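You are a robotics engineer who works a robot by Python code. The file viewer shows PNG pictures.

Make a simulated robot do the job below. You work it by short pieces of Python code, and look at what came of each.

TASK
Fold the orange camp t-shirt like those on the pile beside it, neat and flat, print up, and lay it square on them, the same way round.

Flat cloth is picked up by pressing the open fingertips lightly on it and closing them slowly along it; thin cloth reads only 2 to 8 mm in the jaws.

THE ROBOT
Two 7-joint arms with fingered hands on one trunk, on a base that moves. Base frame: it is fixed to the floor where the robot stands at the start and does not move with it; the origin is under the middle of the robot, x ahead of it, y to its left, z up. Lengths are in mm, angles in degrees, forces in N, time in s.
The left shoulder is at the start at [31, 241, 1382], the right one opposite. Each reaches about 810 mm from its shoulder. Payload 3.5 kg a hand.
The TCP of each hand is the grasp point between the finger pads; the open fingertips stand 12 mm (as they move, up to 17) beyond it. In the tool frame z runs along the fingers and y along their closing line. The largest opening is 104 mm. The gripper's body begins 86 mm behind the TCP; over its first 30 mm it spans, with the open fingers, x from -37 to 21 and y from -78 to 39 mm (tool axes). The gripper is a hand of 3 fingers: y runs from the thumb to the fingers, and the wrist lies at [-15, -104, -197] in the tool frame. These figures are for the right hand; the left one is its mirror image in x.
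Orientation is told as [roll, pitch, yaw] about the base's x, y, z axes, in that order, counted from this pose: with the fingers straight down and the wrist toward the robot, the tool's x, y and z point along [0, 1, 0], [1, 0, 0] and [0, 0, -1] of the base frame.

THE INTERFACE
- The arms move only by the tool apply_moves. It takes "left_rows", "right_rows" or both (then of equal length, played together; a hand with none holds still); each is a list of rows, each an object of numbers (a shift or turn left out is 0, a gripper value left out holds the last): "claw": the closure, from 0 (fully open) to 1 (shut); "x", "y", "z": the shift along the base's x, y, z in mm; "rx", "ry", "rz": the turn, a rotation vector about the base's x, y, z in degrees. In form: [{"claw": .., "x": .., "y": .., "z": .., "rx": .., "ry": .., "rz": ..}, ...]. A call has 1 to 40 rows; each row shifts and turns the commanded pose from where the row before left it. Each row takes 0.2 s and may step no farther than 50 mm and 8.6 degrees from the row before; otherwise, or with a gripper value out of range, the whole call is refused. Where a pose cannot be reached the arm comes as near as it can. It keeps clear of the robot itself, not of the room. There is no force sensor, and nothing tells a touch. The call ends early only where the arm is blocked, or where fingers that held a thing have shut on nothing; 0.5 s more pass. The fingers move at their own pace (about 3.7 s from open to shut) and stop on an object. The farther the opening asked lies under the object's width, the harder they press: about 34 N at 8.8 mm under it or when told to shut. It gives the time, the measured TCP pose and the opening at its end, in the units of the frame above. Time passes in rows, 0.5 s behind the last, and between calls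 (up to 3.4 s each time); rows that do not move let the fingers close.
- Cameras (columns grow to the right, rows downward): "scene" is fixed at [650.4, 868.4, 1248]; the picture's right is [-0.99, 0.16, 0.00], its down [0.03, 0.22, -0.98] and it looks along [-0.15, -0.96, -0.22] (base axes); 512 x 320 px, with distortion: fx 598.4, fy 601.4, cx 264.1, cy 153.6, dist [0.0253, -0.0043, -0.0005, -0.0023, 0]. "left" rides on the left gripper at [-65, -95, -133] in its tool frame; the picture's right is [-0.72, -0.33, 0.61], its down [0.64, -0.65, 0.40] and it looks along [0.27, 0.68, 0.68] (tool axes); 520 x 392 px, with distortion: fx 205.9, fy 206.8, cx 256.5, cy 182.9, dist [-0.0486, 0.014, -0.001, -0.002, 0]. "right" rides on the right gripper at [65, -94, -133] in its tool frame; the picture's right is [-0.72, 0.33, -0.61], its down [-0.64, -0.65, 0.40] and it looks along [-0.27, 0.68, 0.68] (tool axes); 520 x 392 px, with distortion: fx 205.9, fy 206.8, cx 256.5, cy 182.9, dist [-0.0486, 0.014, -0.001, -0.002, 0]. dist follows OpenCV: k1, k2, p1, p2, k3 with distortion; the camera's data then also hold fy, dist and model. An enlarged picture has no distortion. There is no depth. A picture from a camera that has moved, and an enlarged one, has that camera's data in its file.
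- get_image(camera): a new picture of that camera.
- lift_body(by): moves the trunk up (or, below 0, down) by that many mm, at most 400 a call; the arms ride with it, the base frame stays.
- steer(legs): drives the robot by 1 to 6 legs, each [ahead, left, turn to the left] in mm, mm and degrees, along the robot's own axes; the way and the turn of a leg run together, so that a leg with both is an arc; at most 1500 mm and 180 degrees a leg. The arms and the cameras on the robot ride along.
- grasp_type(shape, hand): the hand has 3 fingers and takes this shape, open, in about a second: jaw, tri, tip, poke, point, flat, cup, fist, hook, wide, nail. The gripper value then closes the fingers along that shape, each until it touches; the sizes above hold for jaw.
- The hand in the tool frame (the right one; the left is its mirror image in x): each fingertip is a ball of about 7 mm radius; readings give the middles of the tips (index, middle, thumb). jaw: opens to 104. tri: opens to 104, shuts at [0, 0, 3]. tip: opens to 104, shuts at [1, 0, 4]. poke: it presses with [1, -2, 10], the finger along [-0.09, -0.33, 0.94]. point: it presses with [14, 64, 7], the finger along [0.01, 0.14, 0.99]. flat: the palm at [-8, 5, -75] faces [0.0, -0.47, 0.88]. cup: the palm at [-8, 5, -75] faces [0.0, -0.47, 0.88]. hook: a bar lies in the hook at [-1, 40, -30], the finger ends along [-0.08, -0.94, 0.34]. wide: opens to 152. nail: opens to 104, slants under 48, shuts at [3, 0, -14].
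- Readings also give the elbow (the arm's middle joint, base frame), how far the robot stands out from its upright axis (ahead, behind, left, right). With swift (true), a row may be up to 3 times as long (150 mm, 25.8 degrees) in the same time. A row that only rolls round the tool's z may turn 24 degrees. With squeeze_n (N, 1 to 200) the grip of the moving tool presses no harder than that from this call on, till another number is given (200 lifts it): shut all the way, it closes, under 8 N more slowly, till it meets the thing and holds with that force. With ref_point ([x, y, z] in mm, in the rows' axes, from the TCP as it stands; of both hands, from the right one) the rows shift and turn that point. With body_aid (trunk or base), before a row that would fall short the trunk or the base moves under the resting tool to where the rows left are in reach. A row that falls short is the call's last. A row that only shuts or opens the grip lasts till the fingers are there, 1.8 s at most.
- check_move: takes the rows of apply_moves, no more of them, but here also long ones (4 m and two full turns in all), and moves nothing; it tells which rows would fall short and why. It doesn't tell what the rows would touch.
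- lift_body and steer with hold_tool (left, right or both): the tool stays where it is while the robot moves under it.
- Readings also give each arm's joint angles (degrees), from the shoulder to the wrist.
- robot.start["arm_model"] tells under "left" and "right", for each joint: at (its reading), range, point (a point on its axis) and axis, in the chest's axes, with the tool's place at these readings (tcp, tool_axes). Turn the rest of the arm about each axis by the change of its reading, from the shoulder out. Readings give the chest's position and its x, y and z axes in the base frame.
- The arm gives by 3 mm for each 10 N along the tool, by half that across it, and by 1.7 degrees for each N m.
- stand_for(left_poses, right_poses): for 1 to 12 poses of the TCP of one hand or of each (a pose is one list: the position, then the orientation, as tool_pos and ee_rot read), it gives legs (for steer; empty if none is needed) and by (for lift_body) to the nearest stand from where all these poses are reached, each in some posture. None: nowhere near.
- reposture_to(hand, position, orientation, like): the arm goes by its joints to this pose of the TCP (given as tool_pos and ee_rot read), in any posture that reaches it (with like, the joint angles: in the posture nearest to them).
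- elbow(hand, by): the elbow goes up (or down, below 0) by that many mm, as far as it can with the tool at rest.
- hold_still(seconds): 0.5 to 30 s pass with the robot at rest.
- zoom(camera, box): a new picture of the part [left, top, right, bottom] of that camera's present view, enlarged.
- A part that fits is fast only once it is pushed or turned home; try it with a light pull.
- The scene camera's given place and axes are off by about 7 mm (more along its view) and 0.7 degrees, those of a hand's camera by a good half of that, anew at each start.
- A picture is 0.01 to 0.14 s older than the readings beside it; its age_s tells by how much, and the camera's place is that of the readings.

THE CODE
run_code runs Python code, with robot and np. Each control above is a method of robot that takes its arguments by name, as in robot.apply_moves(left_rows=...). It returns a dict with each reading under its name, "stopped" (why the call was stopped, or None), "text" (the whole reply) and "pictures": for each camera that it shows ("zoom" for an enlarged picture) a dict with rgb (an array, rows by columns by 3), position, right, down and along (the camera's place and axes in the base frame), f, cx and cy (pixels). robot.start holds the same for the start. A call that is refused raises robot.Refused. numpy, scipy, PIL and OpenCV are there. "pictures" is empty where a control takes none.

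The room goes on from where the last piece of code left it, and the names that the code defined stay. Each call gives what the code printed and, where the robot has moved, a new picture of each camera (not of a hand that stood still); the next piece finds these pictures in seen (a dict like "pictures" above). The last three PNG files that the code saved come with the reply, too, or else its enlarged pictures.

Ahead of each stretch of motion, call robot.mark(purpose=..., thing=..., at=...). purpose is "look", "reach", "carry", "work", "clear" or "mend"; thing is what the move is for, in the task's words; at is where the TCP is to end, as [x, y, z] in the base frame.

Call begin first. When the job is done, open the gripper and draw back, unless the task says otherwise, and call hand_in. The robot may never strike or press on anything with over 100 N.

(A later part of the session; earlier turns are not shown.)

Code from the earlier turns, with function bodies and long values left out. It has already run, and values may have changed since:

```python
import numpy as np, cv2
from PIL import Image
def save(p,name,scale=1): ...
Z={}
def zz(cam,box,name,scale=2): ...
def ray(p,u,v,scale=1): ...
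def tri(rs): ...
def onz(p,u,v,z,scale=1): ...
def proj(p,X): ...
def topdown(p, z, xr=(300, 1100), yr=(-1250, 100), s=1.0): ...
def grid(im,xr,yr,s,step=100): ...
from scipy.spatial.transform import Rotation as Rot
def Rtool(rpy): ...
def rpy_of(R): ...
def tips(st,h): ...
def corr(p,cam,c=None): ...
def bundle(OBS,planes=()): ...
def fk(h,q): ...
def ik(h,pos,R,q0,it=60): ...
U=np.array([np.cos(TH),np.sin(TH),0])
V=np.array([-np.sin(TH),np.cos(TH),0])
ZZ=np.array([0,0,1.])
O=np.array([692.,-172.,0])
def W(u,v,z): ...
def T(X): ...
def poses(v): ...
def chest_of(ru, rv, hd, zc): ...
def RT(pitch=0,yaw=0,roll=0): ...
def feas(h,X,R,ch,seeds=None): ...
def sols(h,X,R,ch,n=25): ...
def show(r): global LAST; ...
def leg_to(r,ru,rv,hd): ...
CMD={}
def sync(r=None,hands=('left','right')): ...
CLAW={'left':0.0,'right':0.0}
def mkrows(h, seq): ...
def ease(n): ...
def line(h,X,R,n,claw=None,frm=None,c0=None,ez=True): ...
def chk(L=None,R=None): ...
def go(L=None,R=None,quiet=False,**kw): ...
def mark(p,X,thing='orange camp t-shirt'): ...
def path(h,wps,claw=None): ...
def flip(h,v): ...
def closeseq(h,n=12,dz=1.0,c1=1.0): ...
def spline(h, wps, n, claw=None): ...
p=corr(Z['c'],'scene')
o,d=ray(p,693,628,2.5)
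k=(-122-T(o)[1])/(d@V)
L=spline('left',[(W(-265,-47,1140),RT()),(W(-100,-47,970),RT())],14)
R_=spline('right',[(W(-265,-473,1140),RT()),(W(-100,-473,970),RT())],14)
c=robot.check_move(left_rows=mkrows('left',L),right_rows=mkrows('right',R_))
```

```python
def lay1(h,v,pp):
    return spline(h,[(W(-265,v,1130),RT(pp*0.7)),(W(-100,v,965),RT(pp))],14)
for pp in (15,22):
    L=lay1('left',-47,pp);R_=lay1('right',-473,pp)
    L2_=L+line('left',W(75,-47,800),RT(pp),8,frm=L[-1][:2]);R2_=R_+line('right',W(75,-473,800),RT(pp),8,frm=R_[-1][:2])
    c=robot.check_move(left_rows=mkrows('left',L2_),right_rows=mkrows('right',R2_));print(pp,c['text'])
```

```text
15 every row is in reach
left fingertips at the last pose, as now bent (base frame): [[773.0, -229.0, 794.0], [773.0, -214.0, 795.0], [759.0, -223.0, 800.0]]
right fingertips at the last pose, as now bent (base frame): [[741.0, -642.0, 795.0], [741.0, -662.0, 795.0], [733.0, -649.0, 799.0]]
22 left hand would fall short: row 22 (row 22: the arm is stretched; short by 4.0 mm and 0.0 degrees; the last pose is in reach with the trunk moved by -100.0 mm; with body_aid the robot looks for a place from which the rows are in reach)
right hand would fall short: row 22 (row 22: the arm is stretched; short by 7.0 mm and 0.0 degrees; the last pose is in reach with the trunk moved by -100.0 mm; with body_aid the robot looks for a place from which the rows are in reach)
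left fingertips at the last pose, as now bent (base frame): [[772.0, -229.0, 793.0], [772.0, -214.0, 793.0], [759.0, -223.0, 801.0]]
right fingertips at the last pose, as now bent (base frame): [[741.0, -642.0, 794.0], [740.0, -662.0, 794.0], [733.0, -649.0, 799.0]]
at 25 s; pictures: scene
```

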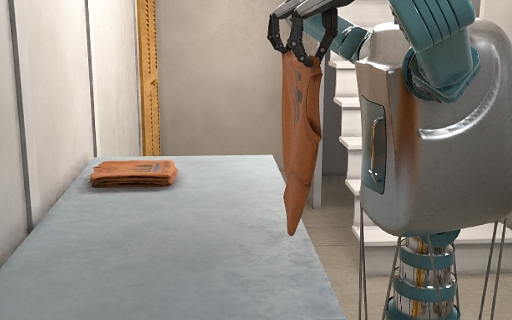

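```python
mark('work',W(-100,-473,965))
r=go(lay1('left',-47,20),lay1('right',-473,20))
zz('scene',[100,90,370,300],'c',2.5)
```

```text
t 28.2 stopped None base [78.8, -401.9, -3.6] chest [136.0, -406.4, 1163.5]
left T [-100.9  -47.2  965. ] rot [0.3, 20.0, -3.5] gap 5.6 tips [[-4.7, 10.9, 2.9], [11.1, 9.7, 1.3], [-0.5, -5.0, 0.5]] q [100.5, 50.6, -86.5, 107.8, 77.5, -85.0, 57.5] elb [399.0, 32.0, 1166.0]
right T [-100.5 -472.9  964.8] rot [-0.3, 19.8, -3.6] gap 1.8 tips [[7.2, 6.0, 3.0], [-12.8, 6.7, 2.9], [-1.1, -2.8, 0.9]] q [101.6, 47.3, -87.9, 107.4, 77.5, -84.6, 60.0] elb [351.0, -865.0, 1170.0]
left err [-0.9 -0.2  0. ]
right err [-0.5  0.1 -0.2]
at 28 s; pictures: scene, right, left, c.png
```

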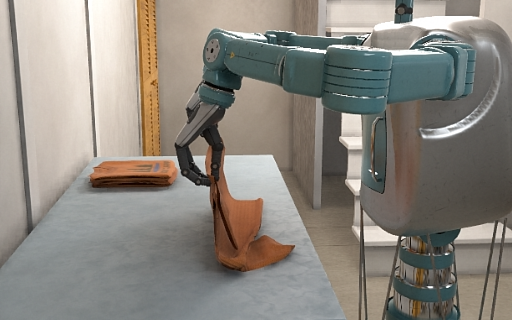

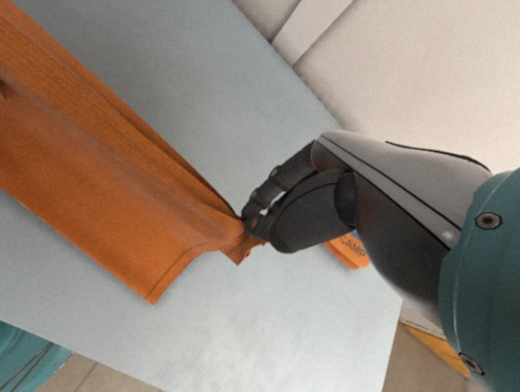

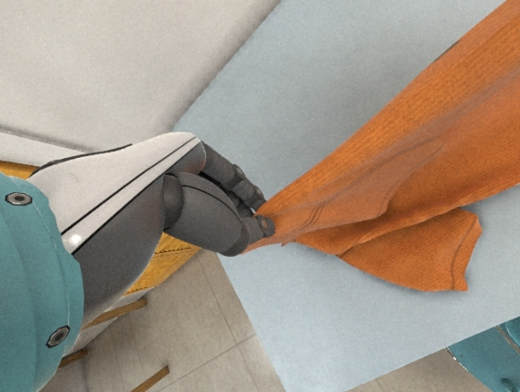

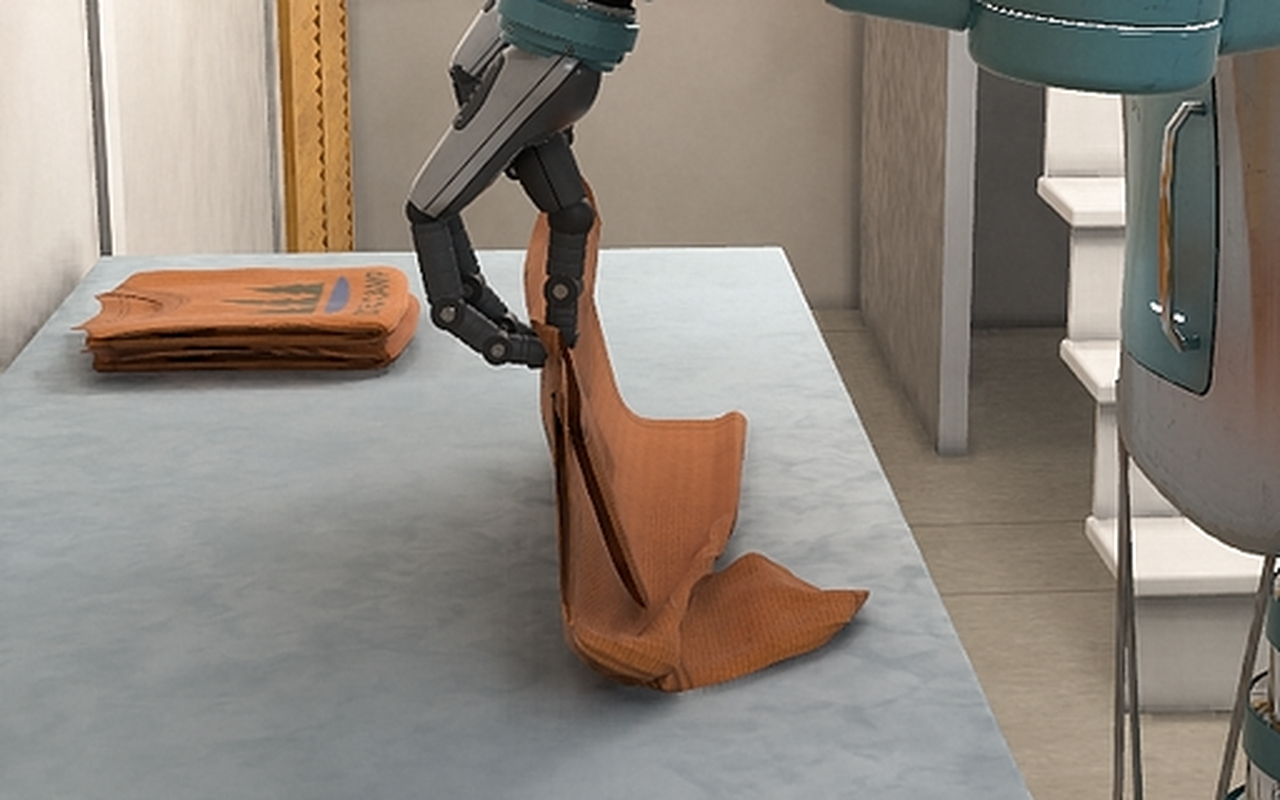

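```python
zz('left',[270,130,520,310],'a',2.5)
zz('scene',[200,185,310,280],'c',2.5)
```

```text
at 29 s; pictures: a.png, c.png
```

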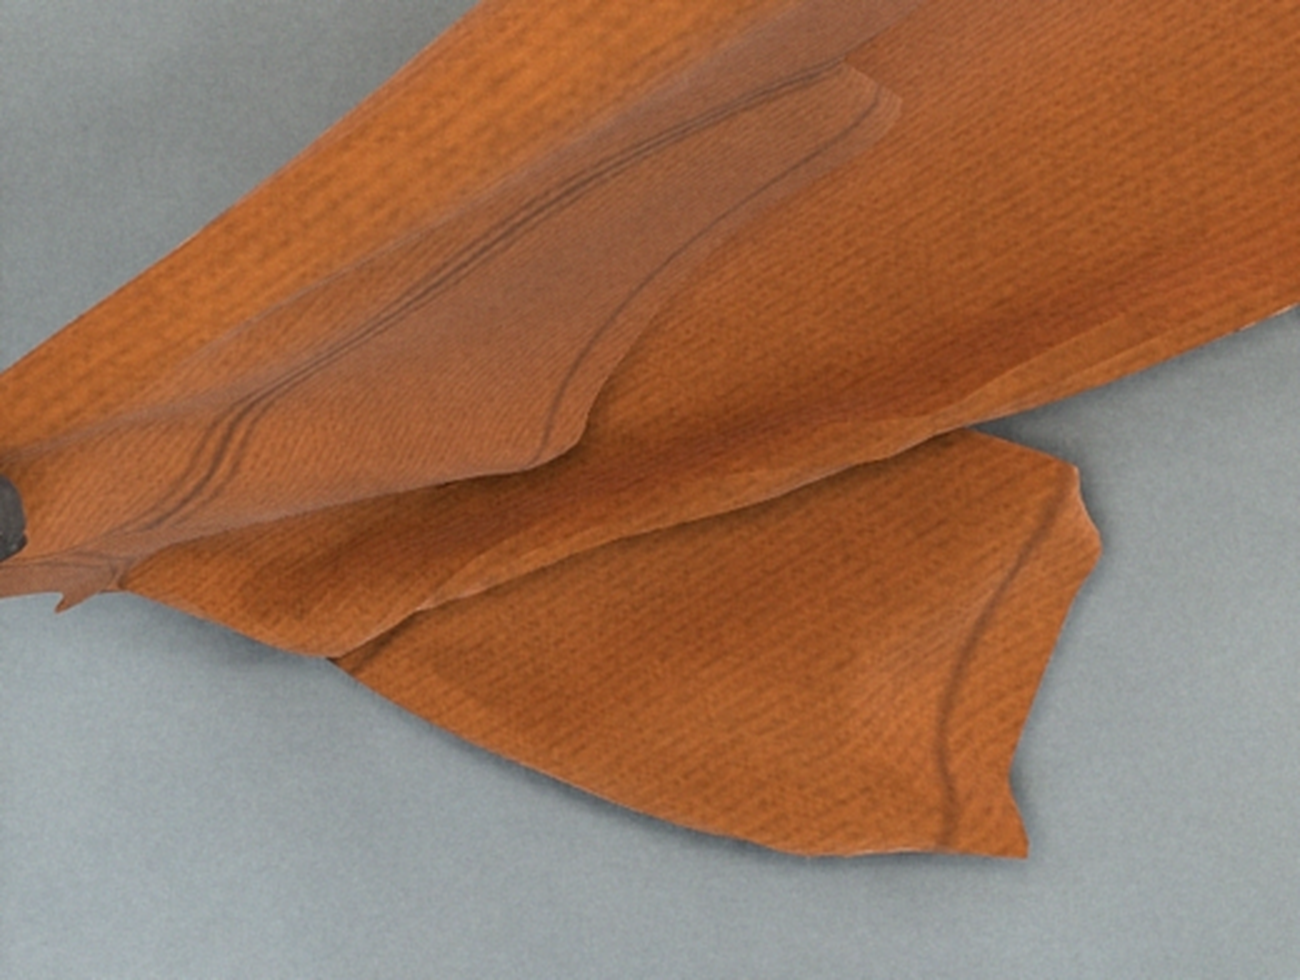

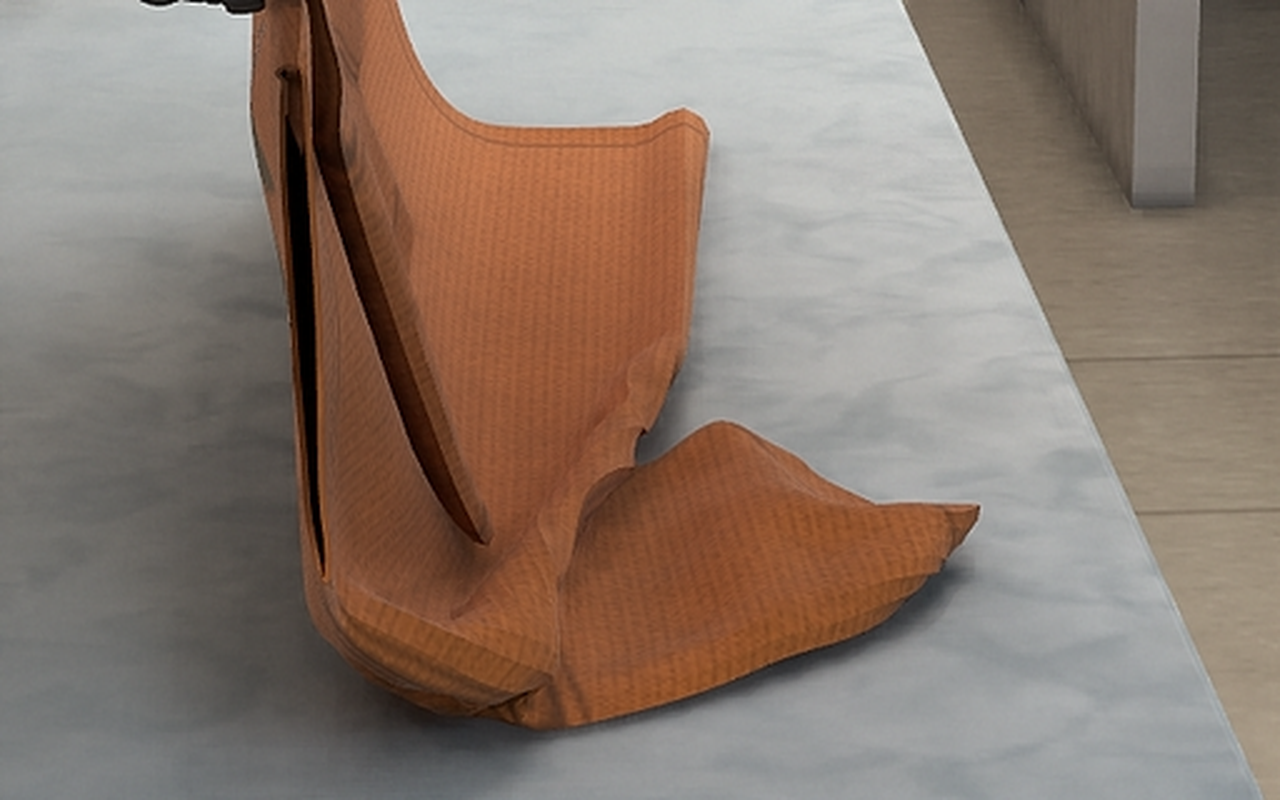

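```python
p=corr(Z['c'],'scene');q=corr(Z['a'],'left')
X,e=tri([ray(p,980,506,2.5),ray(q,1028,857,2.5)]);print('tip',T(X),e)
mark('work',W(-20,-473,990))
r=go(line('left',W(-20,-47,990),RT(18),7),line('right',W(-20,-473,990),RT(18),7))
zz('left',[270,130,520,310],'a',2.5)
zz('scene',[160,160,310,285],'c',2.5)
```

```text
tip [-269.4 -144.5  791.1] [0.1, 0.1]
t 31.1 stopped None base [78.8, -401.9, -3.6] chest [136.2, -406.4, 1163.5]
left T [-20.  -47.7 990.4] rot [-0.1, 18.0, -3.6] gap 5.6 tips [[-4.7, 10.9, 2.9], [11.1, 9.7, 1.3], [-0.5, -5.0, 0.5]] q [101.8, 40.7, -84.2, 86.1, 77.8, -84.1, 45.6] elb [430.0, -10.0, 1173.0]
right T [ -20.3 -473.   990.3] rot [-0.4, 18.2, -3.7] gap 1.8 tips [[7.2, 6.0, 3.0], [-12.8, 6.7, 2.9], [-1.1, -2.8, 0.9]] q [102.8, 37.6, -85.7, 85.3, 78.1, -84.1, 47.5] elb [384.0, -826.0, 1176.9]
left err [ 0.  -0.7  0.4]
right err [-0.3  0.   0.3]
at 32 s; pictures: scene, right, left, a.png, c.png
```

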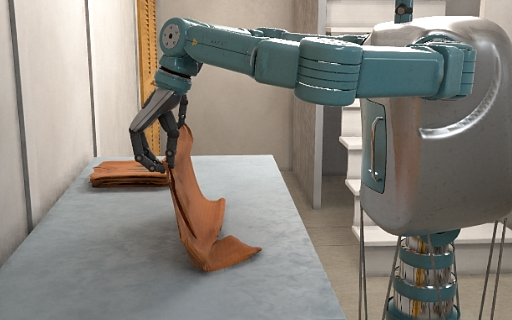

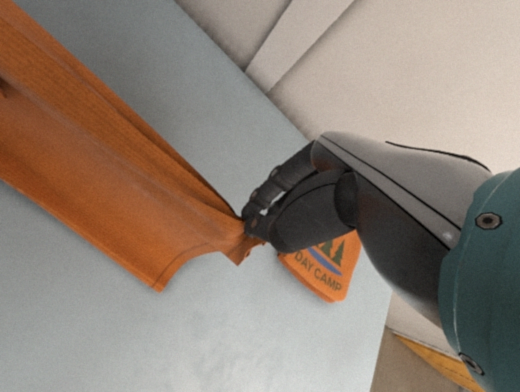

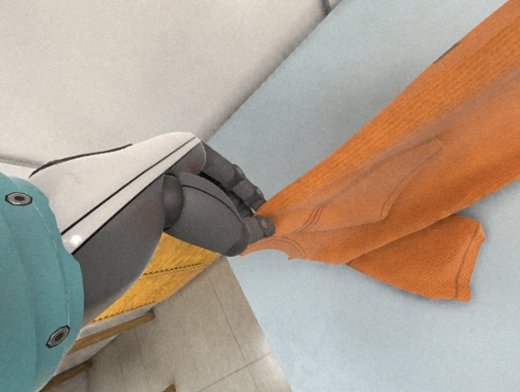

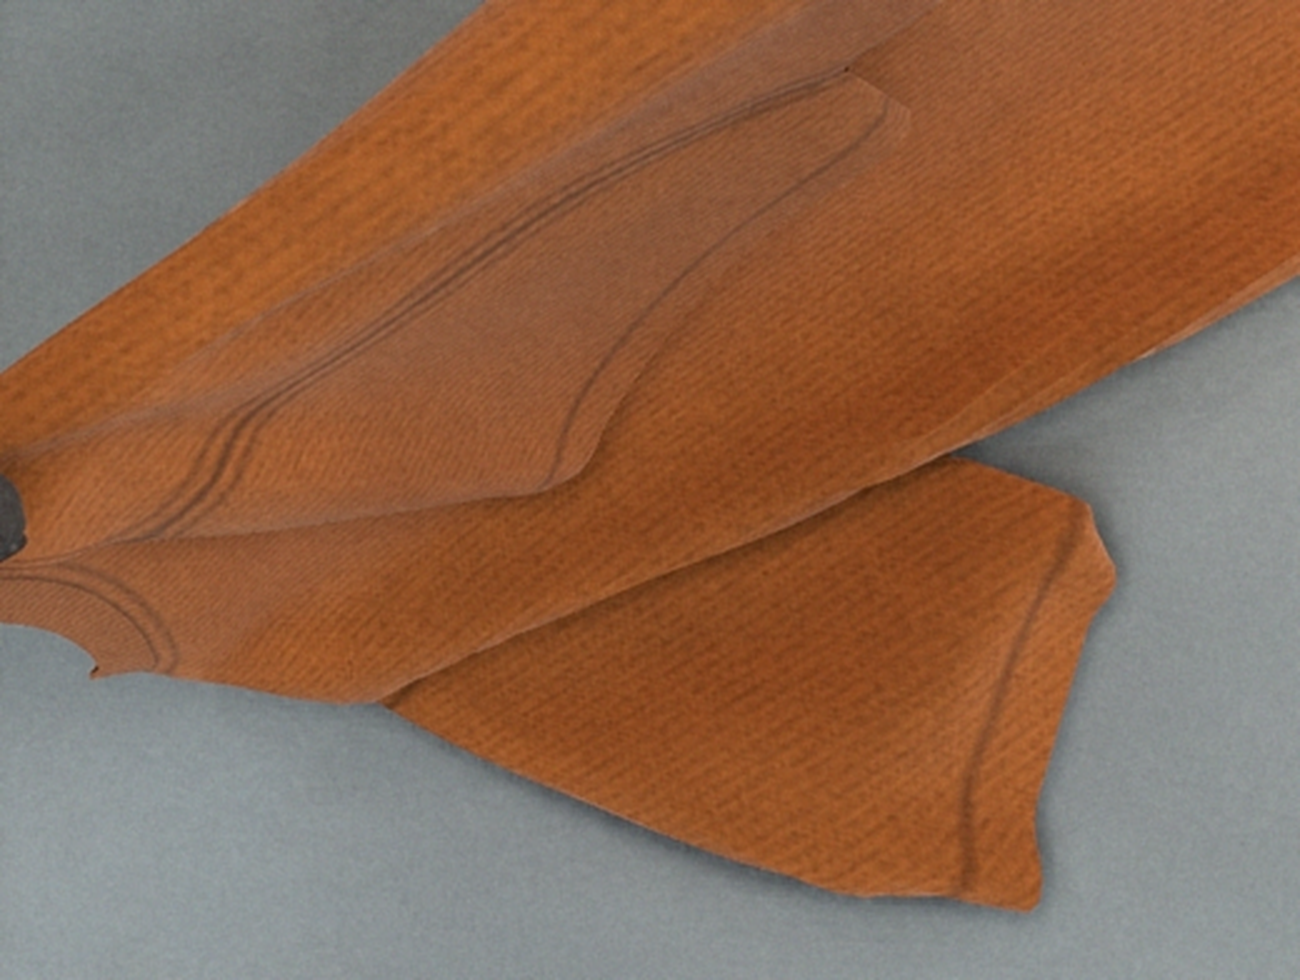

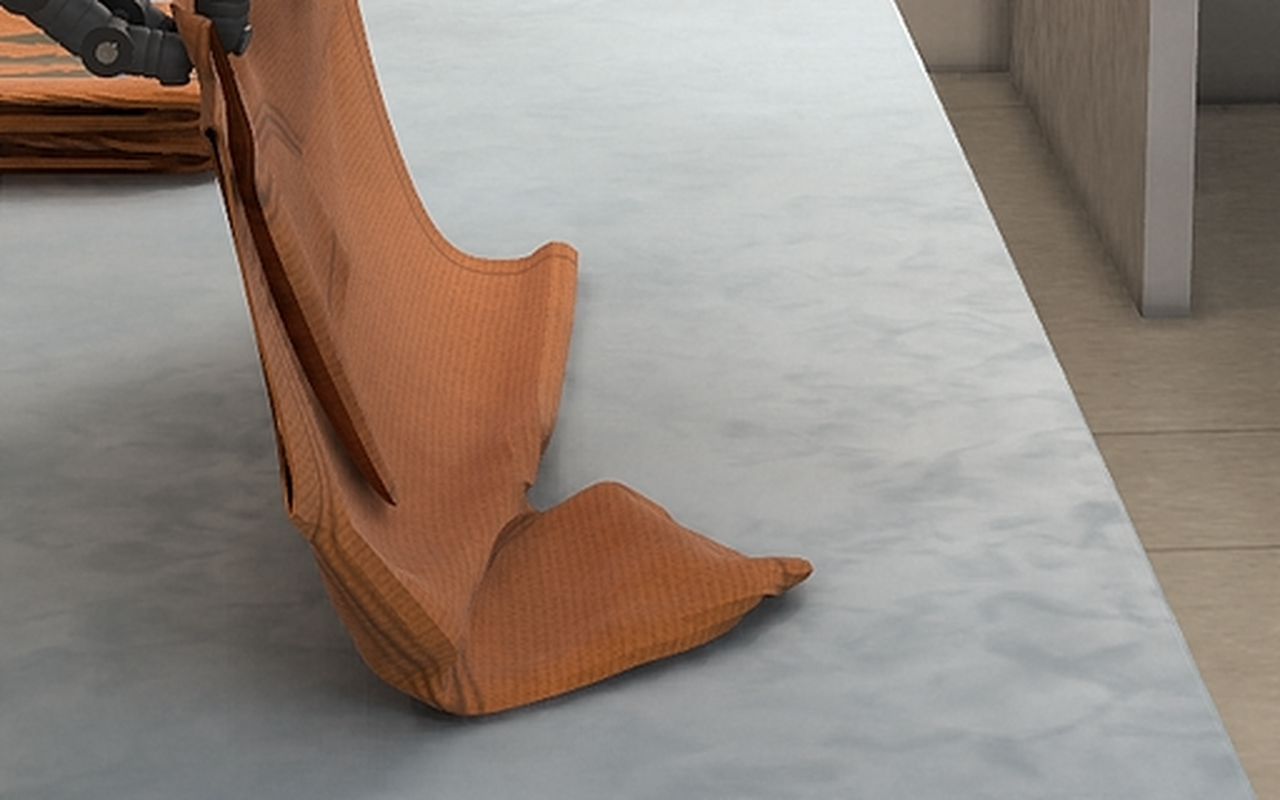

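```python
zz('right',[90,220,220,310],'b',2.5)
zz('scene',[190,225,270,275],'c',2.5)
zz('scene',[185,185,245,245],'d',2.5)
```

```text
at 32 s; pictures: b.png, c.png, d.png
```

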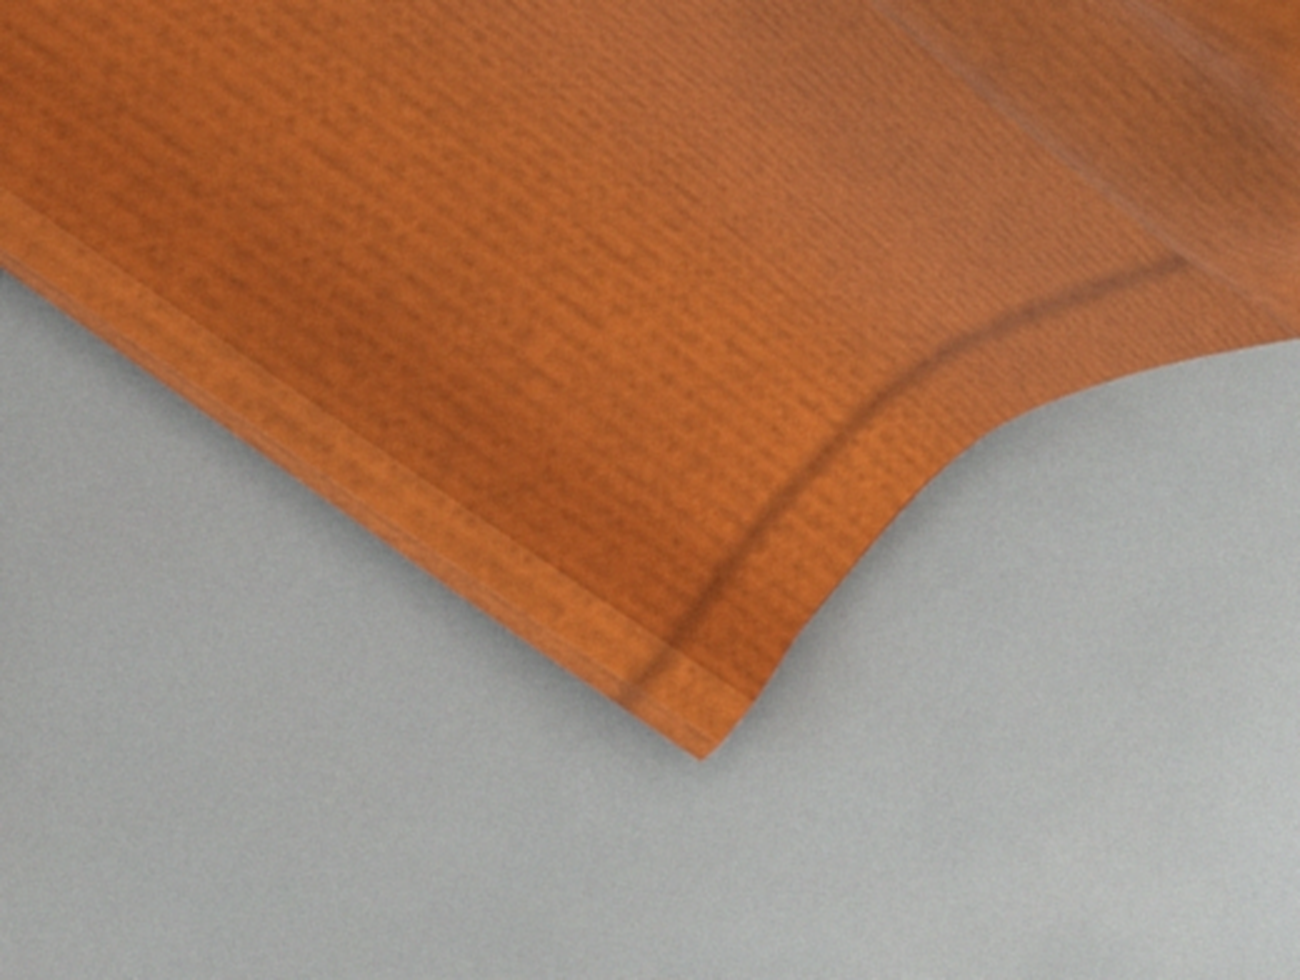

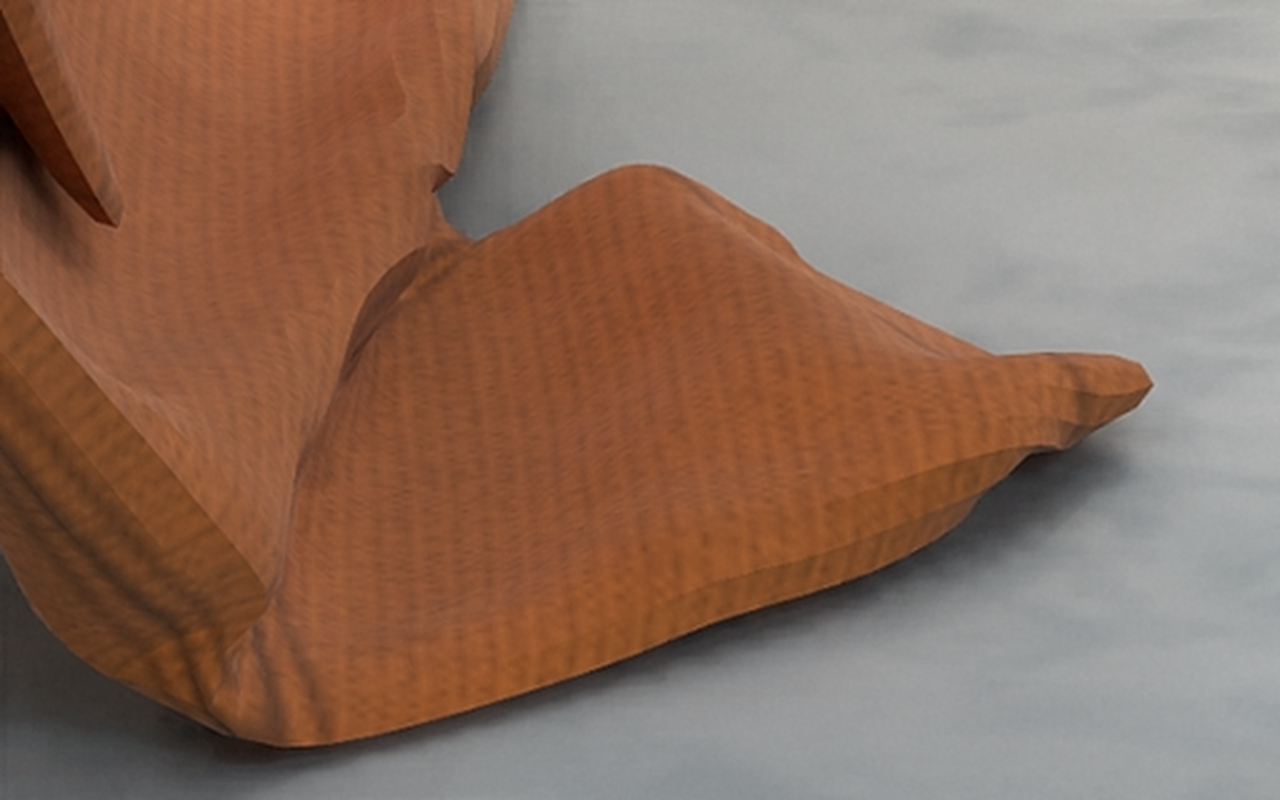

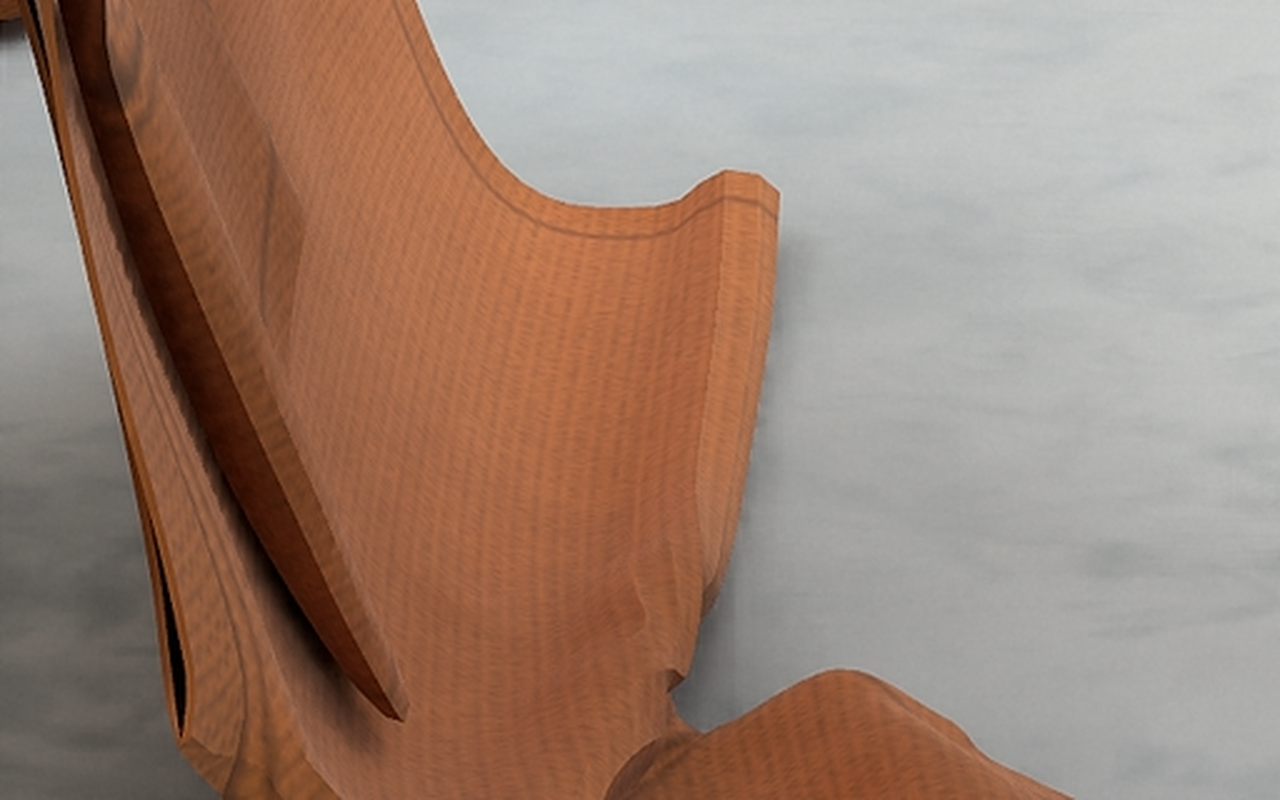

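```python
def onv(p,u,v,vv,scale=1):
    o,d=ray(p,u,v,scale);k=(vv-T(o)[1])/(d@V);return T(o+k*d)
ps=corr(seen['scene'],'scene')
for px in [(356,62),(362,205),(362,300),(388,240),(390,70)]:
    print(px,[onv(ps,*px,vv) for vv in (-150,-268,-390)])
p=corr(Z['c'],'scene');q=corr(Z['a'],'left')
X,e=tri([ray(p,1152,385,2.5),ray(q,1035,908,2.5)]);print('tip',T(X),e)
X,e=tri([ray(corr(Z['d'],'scene'),780,195,2.5),ray(corr(Z['b'],'right'),703,760,2.5)]);print('hemcorner',T(X),e)
for uu,pp in ((130,10),(150,0),(150,10),(170,0)):
    c=robot.check_move(left_rows=mkrows('left',line('left',W(uu,-47,800),RT(pp),8)),right_rows=mkrows('right',line('right',W(uu,-473,800),RT(pp),8)));print(uu,pp,c['text'].split('left fingertips')[0])
```

```text
(356, 62) [array([-384.7, -150. , 1166.3]), array([-413. , -268. , 1157.9]), array([-442.2, -390. , 1149.2])]
(362, 205) [array([-409.1, -150. ,  873. ]), array([-439.8, -268. ,  835. ]), array([-471.6, -390. ,  795.8])]
(362, 300) [array([-417.9, -150. ,  659.7]), array([-449.6, -268. ,  600.2]), array([-482.3, -390. ,  538.7])]
(388, 240) [array([-468.3, -150. ,  794.7]), array([-505. , -268. ,  748.8]), array([-543. , -390. ,  701.4])]
(390, 70) [array([-453.9, -150. , 1150.5]), array([-489.1, -268. , 1140.6]), array([-525.6, -390. , 1130.3])]
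tip [-199.9 -141.5  785.5] [0.0, 0.0]
hemcorner [-132.  -489.3  786.7] [0.1, 0.1]
130 10 left hand would fall short: row 8 (row 8: the arm is stretched; short by 21.0 mm and 1.0 degrees; the last pose is in reach with the trunk moved by -150.0 mm; with body_aid the robot looks for a place from which the rows are in reach)
right hand would fall short: row 7, 8 (row 7: the arm is stretched; short by 4.0 mm and 0.0 degrees; the last pose is in reach with the trunk moved by -150.0 mm; with body_aid the robot looks for a place from which the rows are in reach)

150 0 left hand would fall short: row 8 (row 8: the arm is stretched; short by 5.0 mm and 0.0 degrees; the last pose is in reach with the trunk moved by -100.0 mm; with body_aid the robot looks for a place from which the rows are in reach)
right hand would fall short: row 8 (row 8: the arm is stretched; short by 8.0 mm and 1.0 degrees; the last pose is in reach with the trunk moved by -100.0 mm; with body_aid the robot looks for a place from which the rows are in reach)

150 10 left hand would fall short: row 7, 8 (row 7: the arm is stretched; short by 27.0 mm and 1.0 degrees; the last pose is in reach with the trunk moved by -150.0 mm; with body_aid the robot looks for a place from which the rows are in reach)
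right hand would fall short: row 7, 8 (row 7: the arm is stretched; short by 30.0 mm and 1.0 degrees; the last pose is in reach with the trunk moved by -200.0 mm; with body_aid the robot looks for a place from which the rows are in reach)

170 0 left hand would fall short: row 7, 8 (row 7: the arm is stretched; short by 11.0 mm and 1.0 degrees; the last pose is in reach with the trunk moved by -150.0 mm; with body_aid the robot looks for a place from which the rows are in reach)
right hand would fall short: row 7, 8 (row 7: the arm is stretched; short by 15.0 mm and 1.0 degrees; the last pose is in reach with the trunk moved by -150.0 mm; with body_aid the robot looks for a place from which the rows are in reach)
at 32 s; pictures: scene
```

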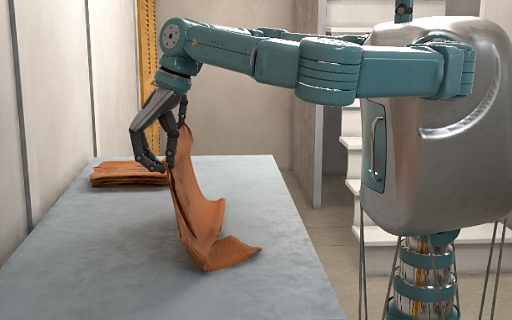

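```python
mark('work',W(142,-473,803))
r=show(robot.steer(legs=[[80,0,0]],hold_tool='both'))
sync()
L=spline('left',[(W(80,-47,890),RT(17)),(W(142,-47,803),RT(15))],12)
R_=spline('right',[(W(80,-473,890),RT(17)),(W(142,-473,803),RT(15))],12)
c=robot.check_move(left_rows=mkrows('left',L),right_rows=mkrows('right',R_));print(c['text'])
if 'every row is in reach' in c['text']:
    r=go(L,R_)
    zz('scene',[80,160,290,290],'c',2.5)
```

```text
t 33.8 stopped None base [155.1, -407.8, -3.6] chest [214.3, -411.7, 1162.3]
left T [-22.7 -47.1 990.5] rot [-0.1, 17.9, -3.6] gap 5.6 tips [[-4.7, 10.9, 2.9], [11.1, 9.7, 1.3], [-0.5, -5.0, 0.5]] q [102.7, 51.5, -84.4, 109.3, 78.5, -86.9, 57.9] elb [474.0, 31.0, 1174.0]
right T [ -23.  -472.9  990. ] rot [-0.4, 18.1, -3.7] gap 1.8 tips [[7.2, 6.0, 3.0], [-12.8, 6.7, 2.9], [-1.1, -2.8, 0.9]] q [103.7, 47.7, -85.7, 108.7, 78.5, -87.2, 60.5] elb [427.0, -871.0, 1178.0]
every row is in reach
left fingertips at the last pose, as now bent (base frame): [[840.0, -234.0, 797.0], [840.0, -218.0, 798.0], [826.0, -229.0, 803.0]]
right fingertips at the last pose, as now bent (base frame): [[809.0, -647.0, 798.0], [808.0, -667.0, 798.0], [800.0, -654.0, 803.0]]
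t 36.7 stopped None base [155.3, -407.8, -3.6] chest [214.4, -411.7, 1162.7]
left T [141.9 -47.5 803.2] rot [-0.1, 15.0, -3.7] gap 5.6 tips [[-4.7, 10.9, 2.9], [11.1, 9.7, 1.3], [-0.5, -5.0, 0.5]] q [84.1, 23.6, -88.1, 49.6, 70.6, -58.3, 31.1] elb [534.0, -97.0, 1084.0]
right T [ 141.8 -472.7  802.9] rot [0.3, 15.3, -3.3] gap 1.8 tips [[7.2, 6.0, 3.0], [-12.8, 6.7, 2.9], [-1.1, -2.8, 0.9]] q [84.5, 20.6, -88.8, 48.0, 70.9, -58.6, 32.0] elb [495.0, -751.0, 1084.0]
left err [-0.1 -0.5  0.2]
right err [-0.2  0.3 -0.1]
at 37 s; pictures: scene, right, left, c.png
```

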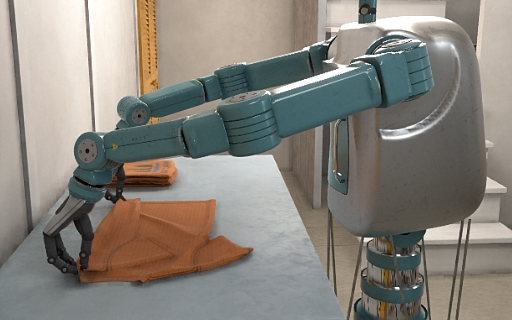

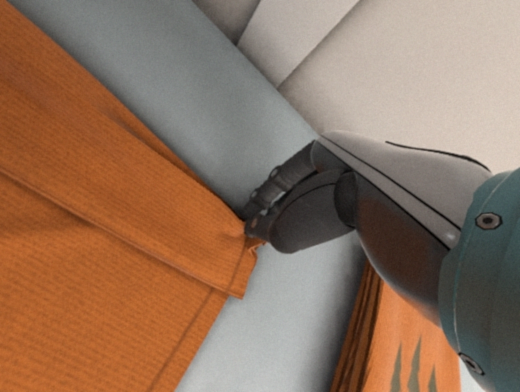

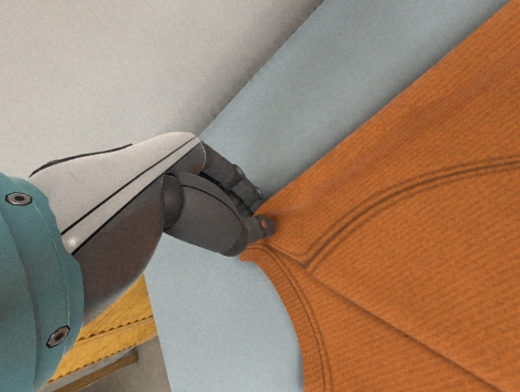

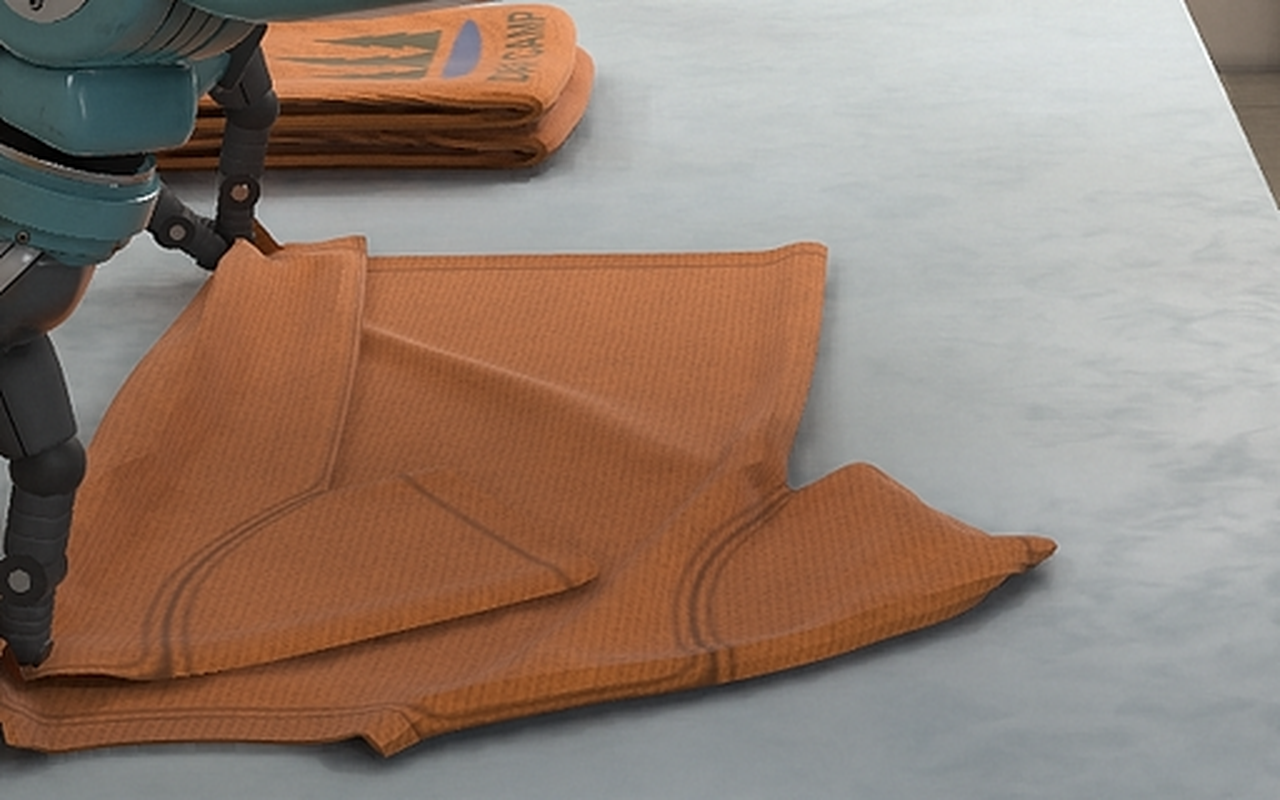

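```python
mark('clear',W(100,-473,900))
def rel(h,v):
    a=line(h,W(144,v,808),RT(13),7,0.6,ez=False)
    b=line(h,W(146,v,850),RT(10),3,0.5,frm=a[-1][:2],c0=0.6,ez=False)
    return a+b
L=rel('left',-47);R_=rel('right',-473)
L+=line('left',W(-40,-70,930),RT(0),7,0.45,frm=L[-1][:2],c0=0.5);R_+=line('right',W(-40,-473,930),RT(0),7,0.45,frm=R_[-1][:2],c0=0.5)
r=go(L,R_)
zz('scene',[60,160,280,295],'c',2.5)
```

```text
t 40.6 stopped None base [155.3, -407.8, -3.6] chest [215.0, -411.8, 1162.4]
left T [-39.1 -69.7 929.2] rot [0.2, -0.4, -3.4] gap 55.6 tips [[-6.0, 35.4, 4.0], [11.3, 35.2, 3.9], [0.1, -36.2, 2.8]] q [92.8, 56.0, -89.7, 129.9, 47.2, -79.5, 78.4] elb [457.0, 47.0, 1137.0]
right T [ -39.4 -473.2  929.5] rot [0.0, -0.2, -3.7] gap 57.0 tips [[5.8, 34.7, 4.4], [-10.7, 35.9, 4.6], [0.0, -36.3, 3.0]] q [94.0, 56.4, -90.9, 129.6, 47.9, -78.1, 77.9] elb [392.0, -901.0, 1140.0]
left err [ 0.9  0.3 -0.8]
right err [ 0.6 -0.2 -0.5]
at 41 s; pictures: scene, right, left, c.png
```

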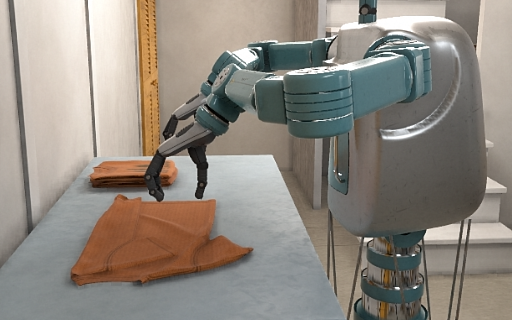

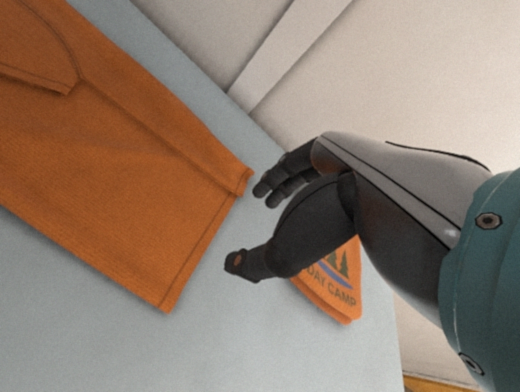

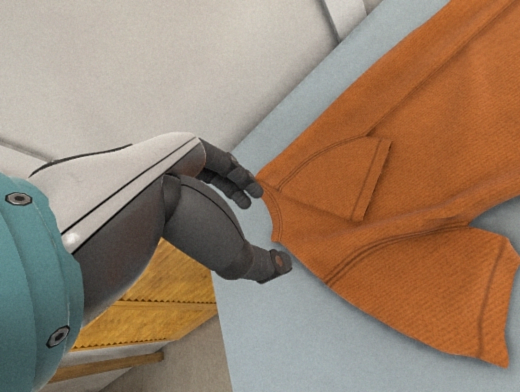

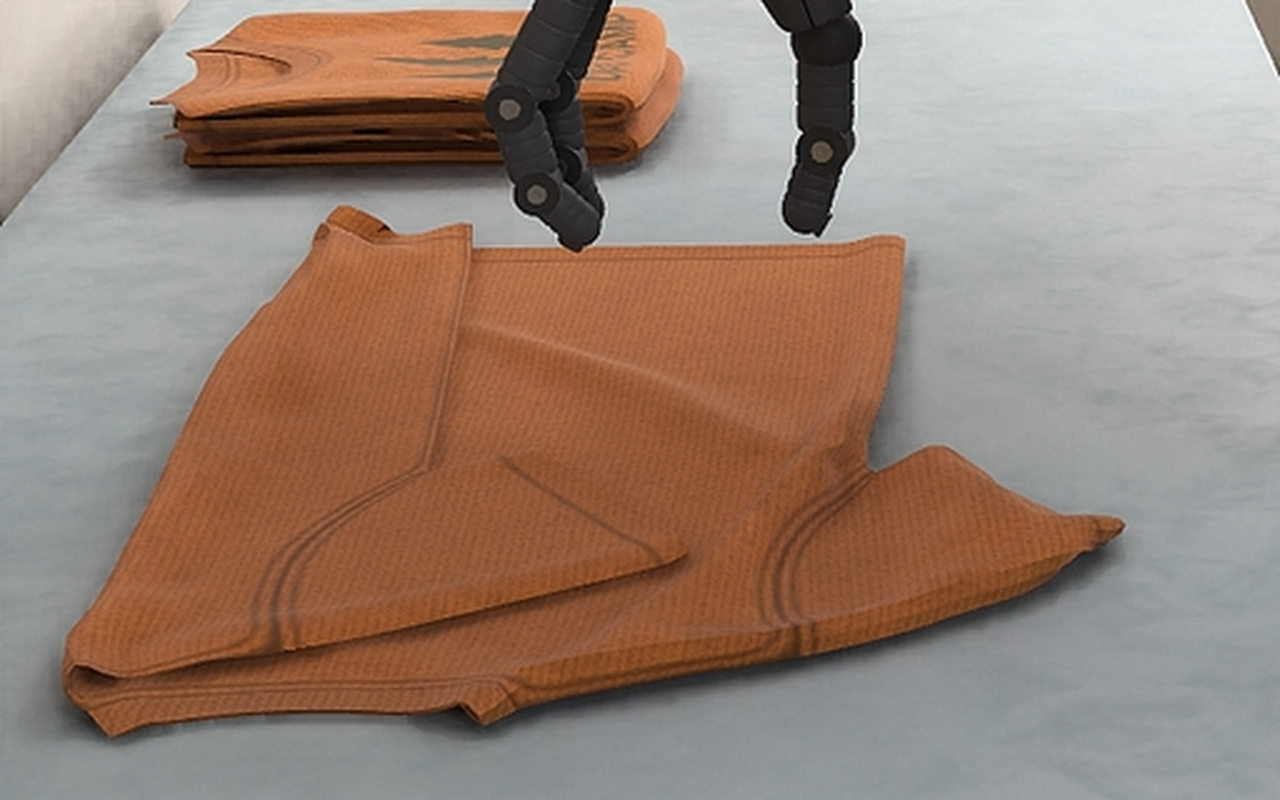

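```python
def tdT(p,z,ur=(-300,310),vr=(-620,100),s=1.6):
    us=np.arange(ur[1],ur[0],-1/s);vs=np.arange(vr[1],vr[0],-1/s)
    Vv,Uu=np.meshgrid(vs,us)
    Pw=O+Uu.reshape(-1,1)*U+Vv.reshape(-1,1)*V+z*ZZ
    uv=proj(p,Pw).astype(np.float32);d=Pw-p['position'];ca=d@p['along']/np.linalg.norm(d,axis=1);uv[ca<0.4]=-100
    im=cv2.remap(p['rgb'],uv[:,0].reshape(Uu.shape),uv[:,1].reshape(Uu.shape),cv2.INTER_CUBIC)
    g=im.copy()
    for x in range(int(np.ceil(ur[0]/50))*50,ur[1]+1,50):
        r_=int(round((ur[1]-x)*s));cv2.line(g,(0,r_),(g.shape[1],r_),(255,255,255),1);cv2.putText(im,str(x),(2,r_-2),0,0.5,(255,255,0),1);cv2.putText(g,str(x),(2,r_-2),0,0.5,(255,255,0),1)
    for y in range(int(np.ceil(vr[0]/50))*50,vr[1]+1,50):
        c=int(round((vr[1]-y)*s));cv2.line(g,(c,0),(c,g.shape[0]),(255,255,255),1);cv2.putText(im,str(y),(c+2,14),0,0.5,(255,255,0),1);cv2.putText(g,str(y),(c+2,14),0,0.5,(255,255,0),1)
    return (0.7*im+0.3*g).astype(np.uint8)
def maps(z=786,cams=('left','right'),**k):
    for c in cams:
        p=robot.get_image(camera=c)['pictures'][c]
        Image.fromarray(tdT(corr(p,c),z,**k)).save('m_'+c+'.png')
maps()
zz('right',[140,140,280,330],'b',2.5)
```

```text
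at 41 s; pictures: m_left.png, m_right.png, b.png
```

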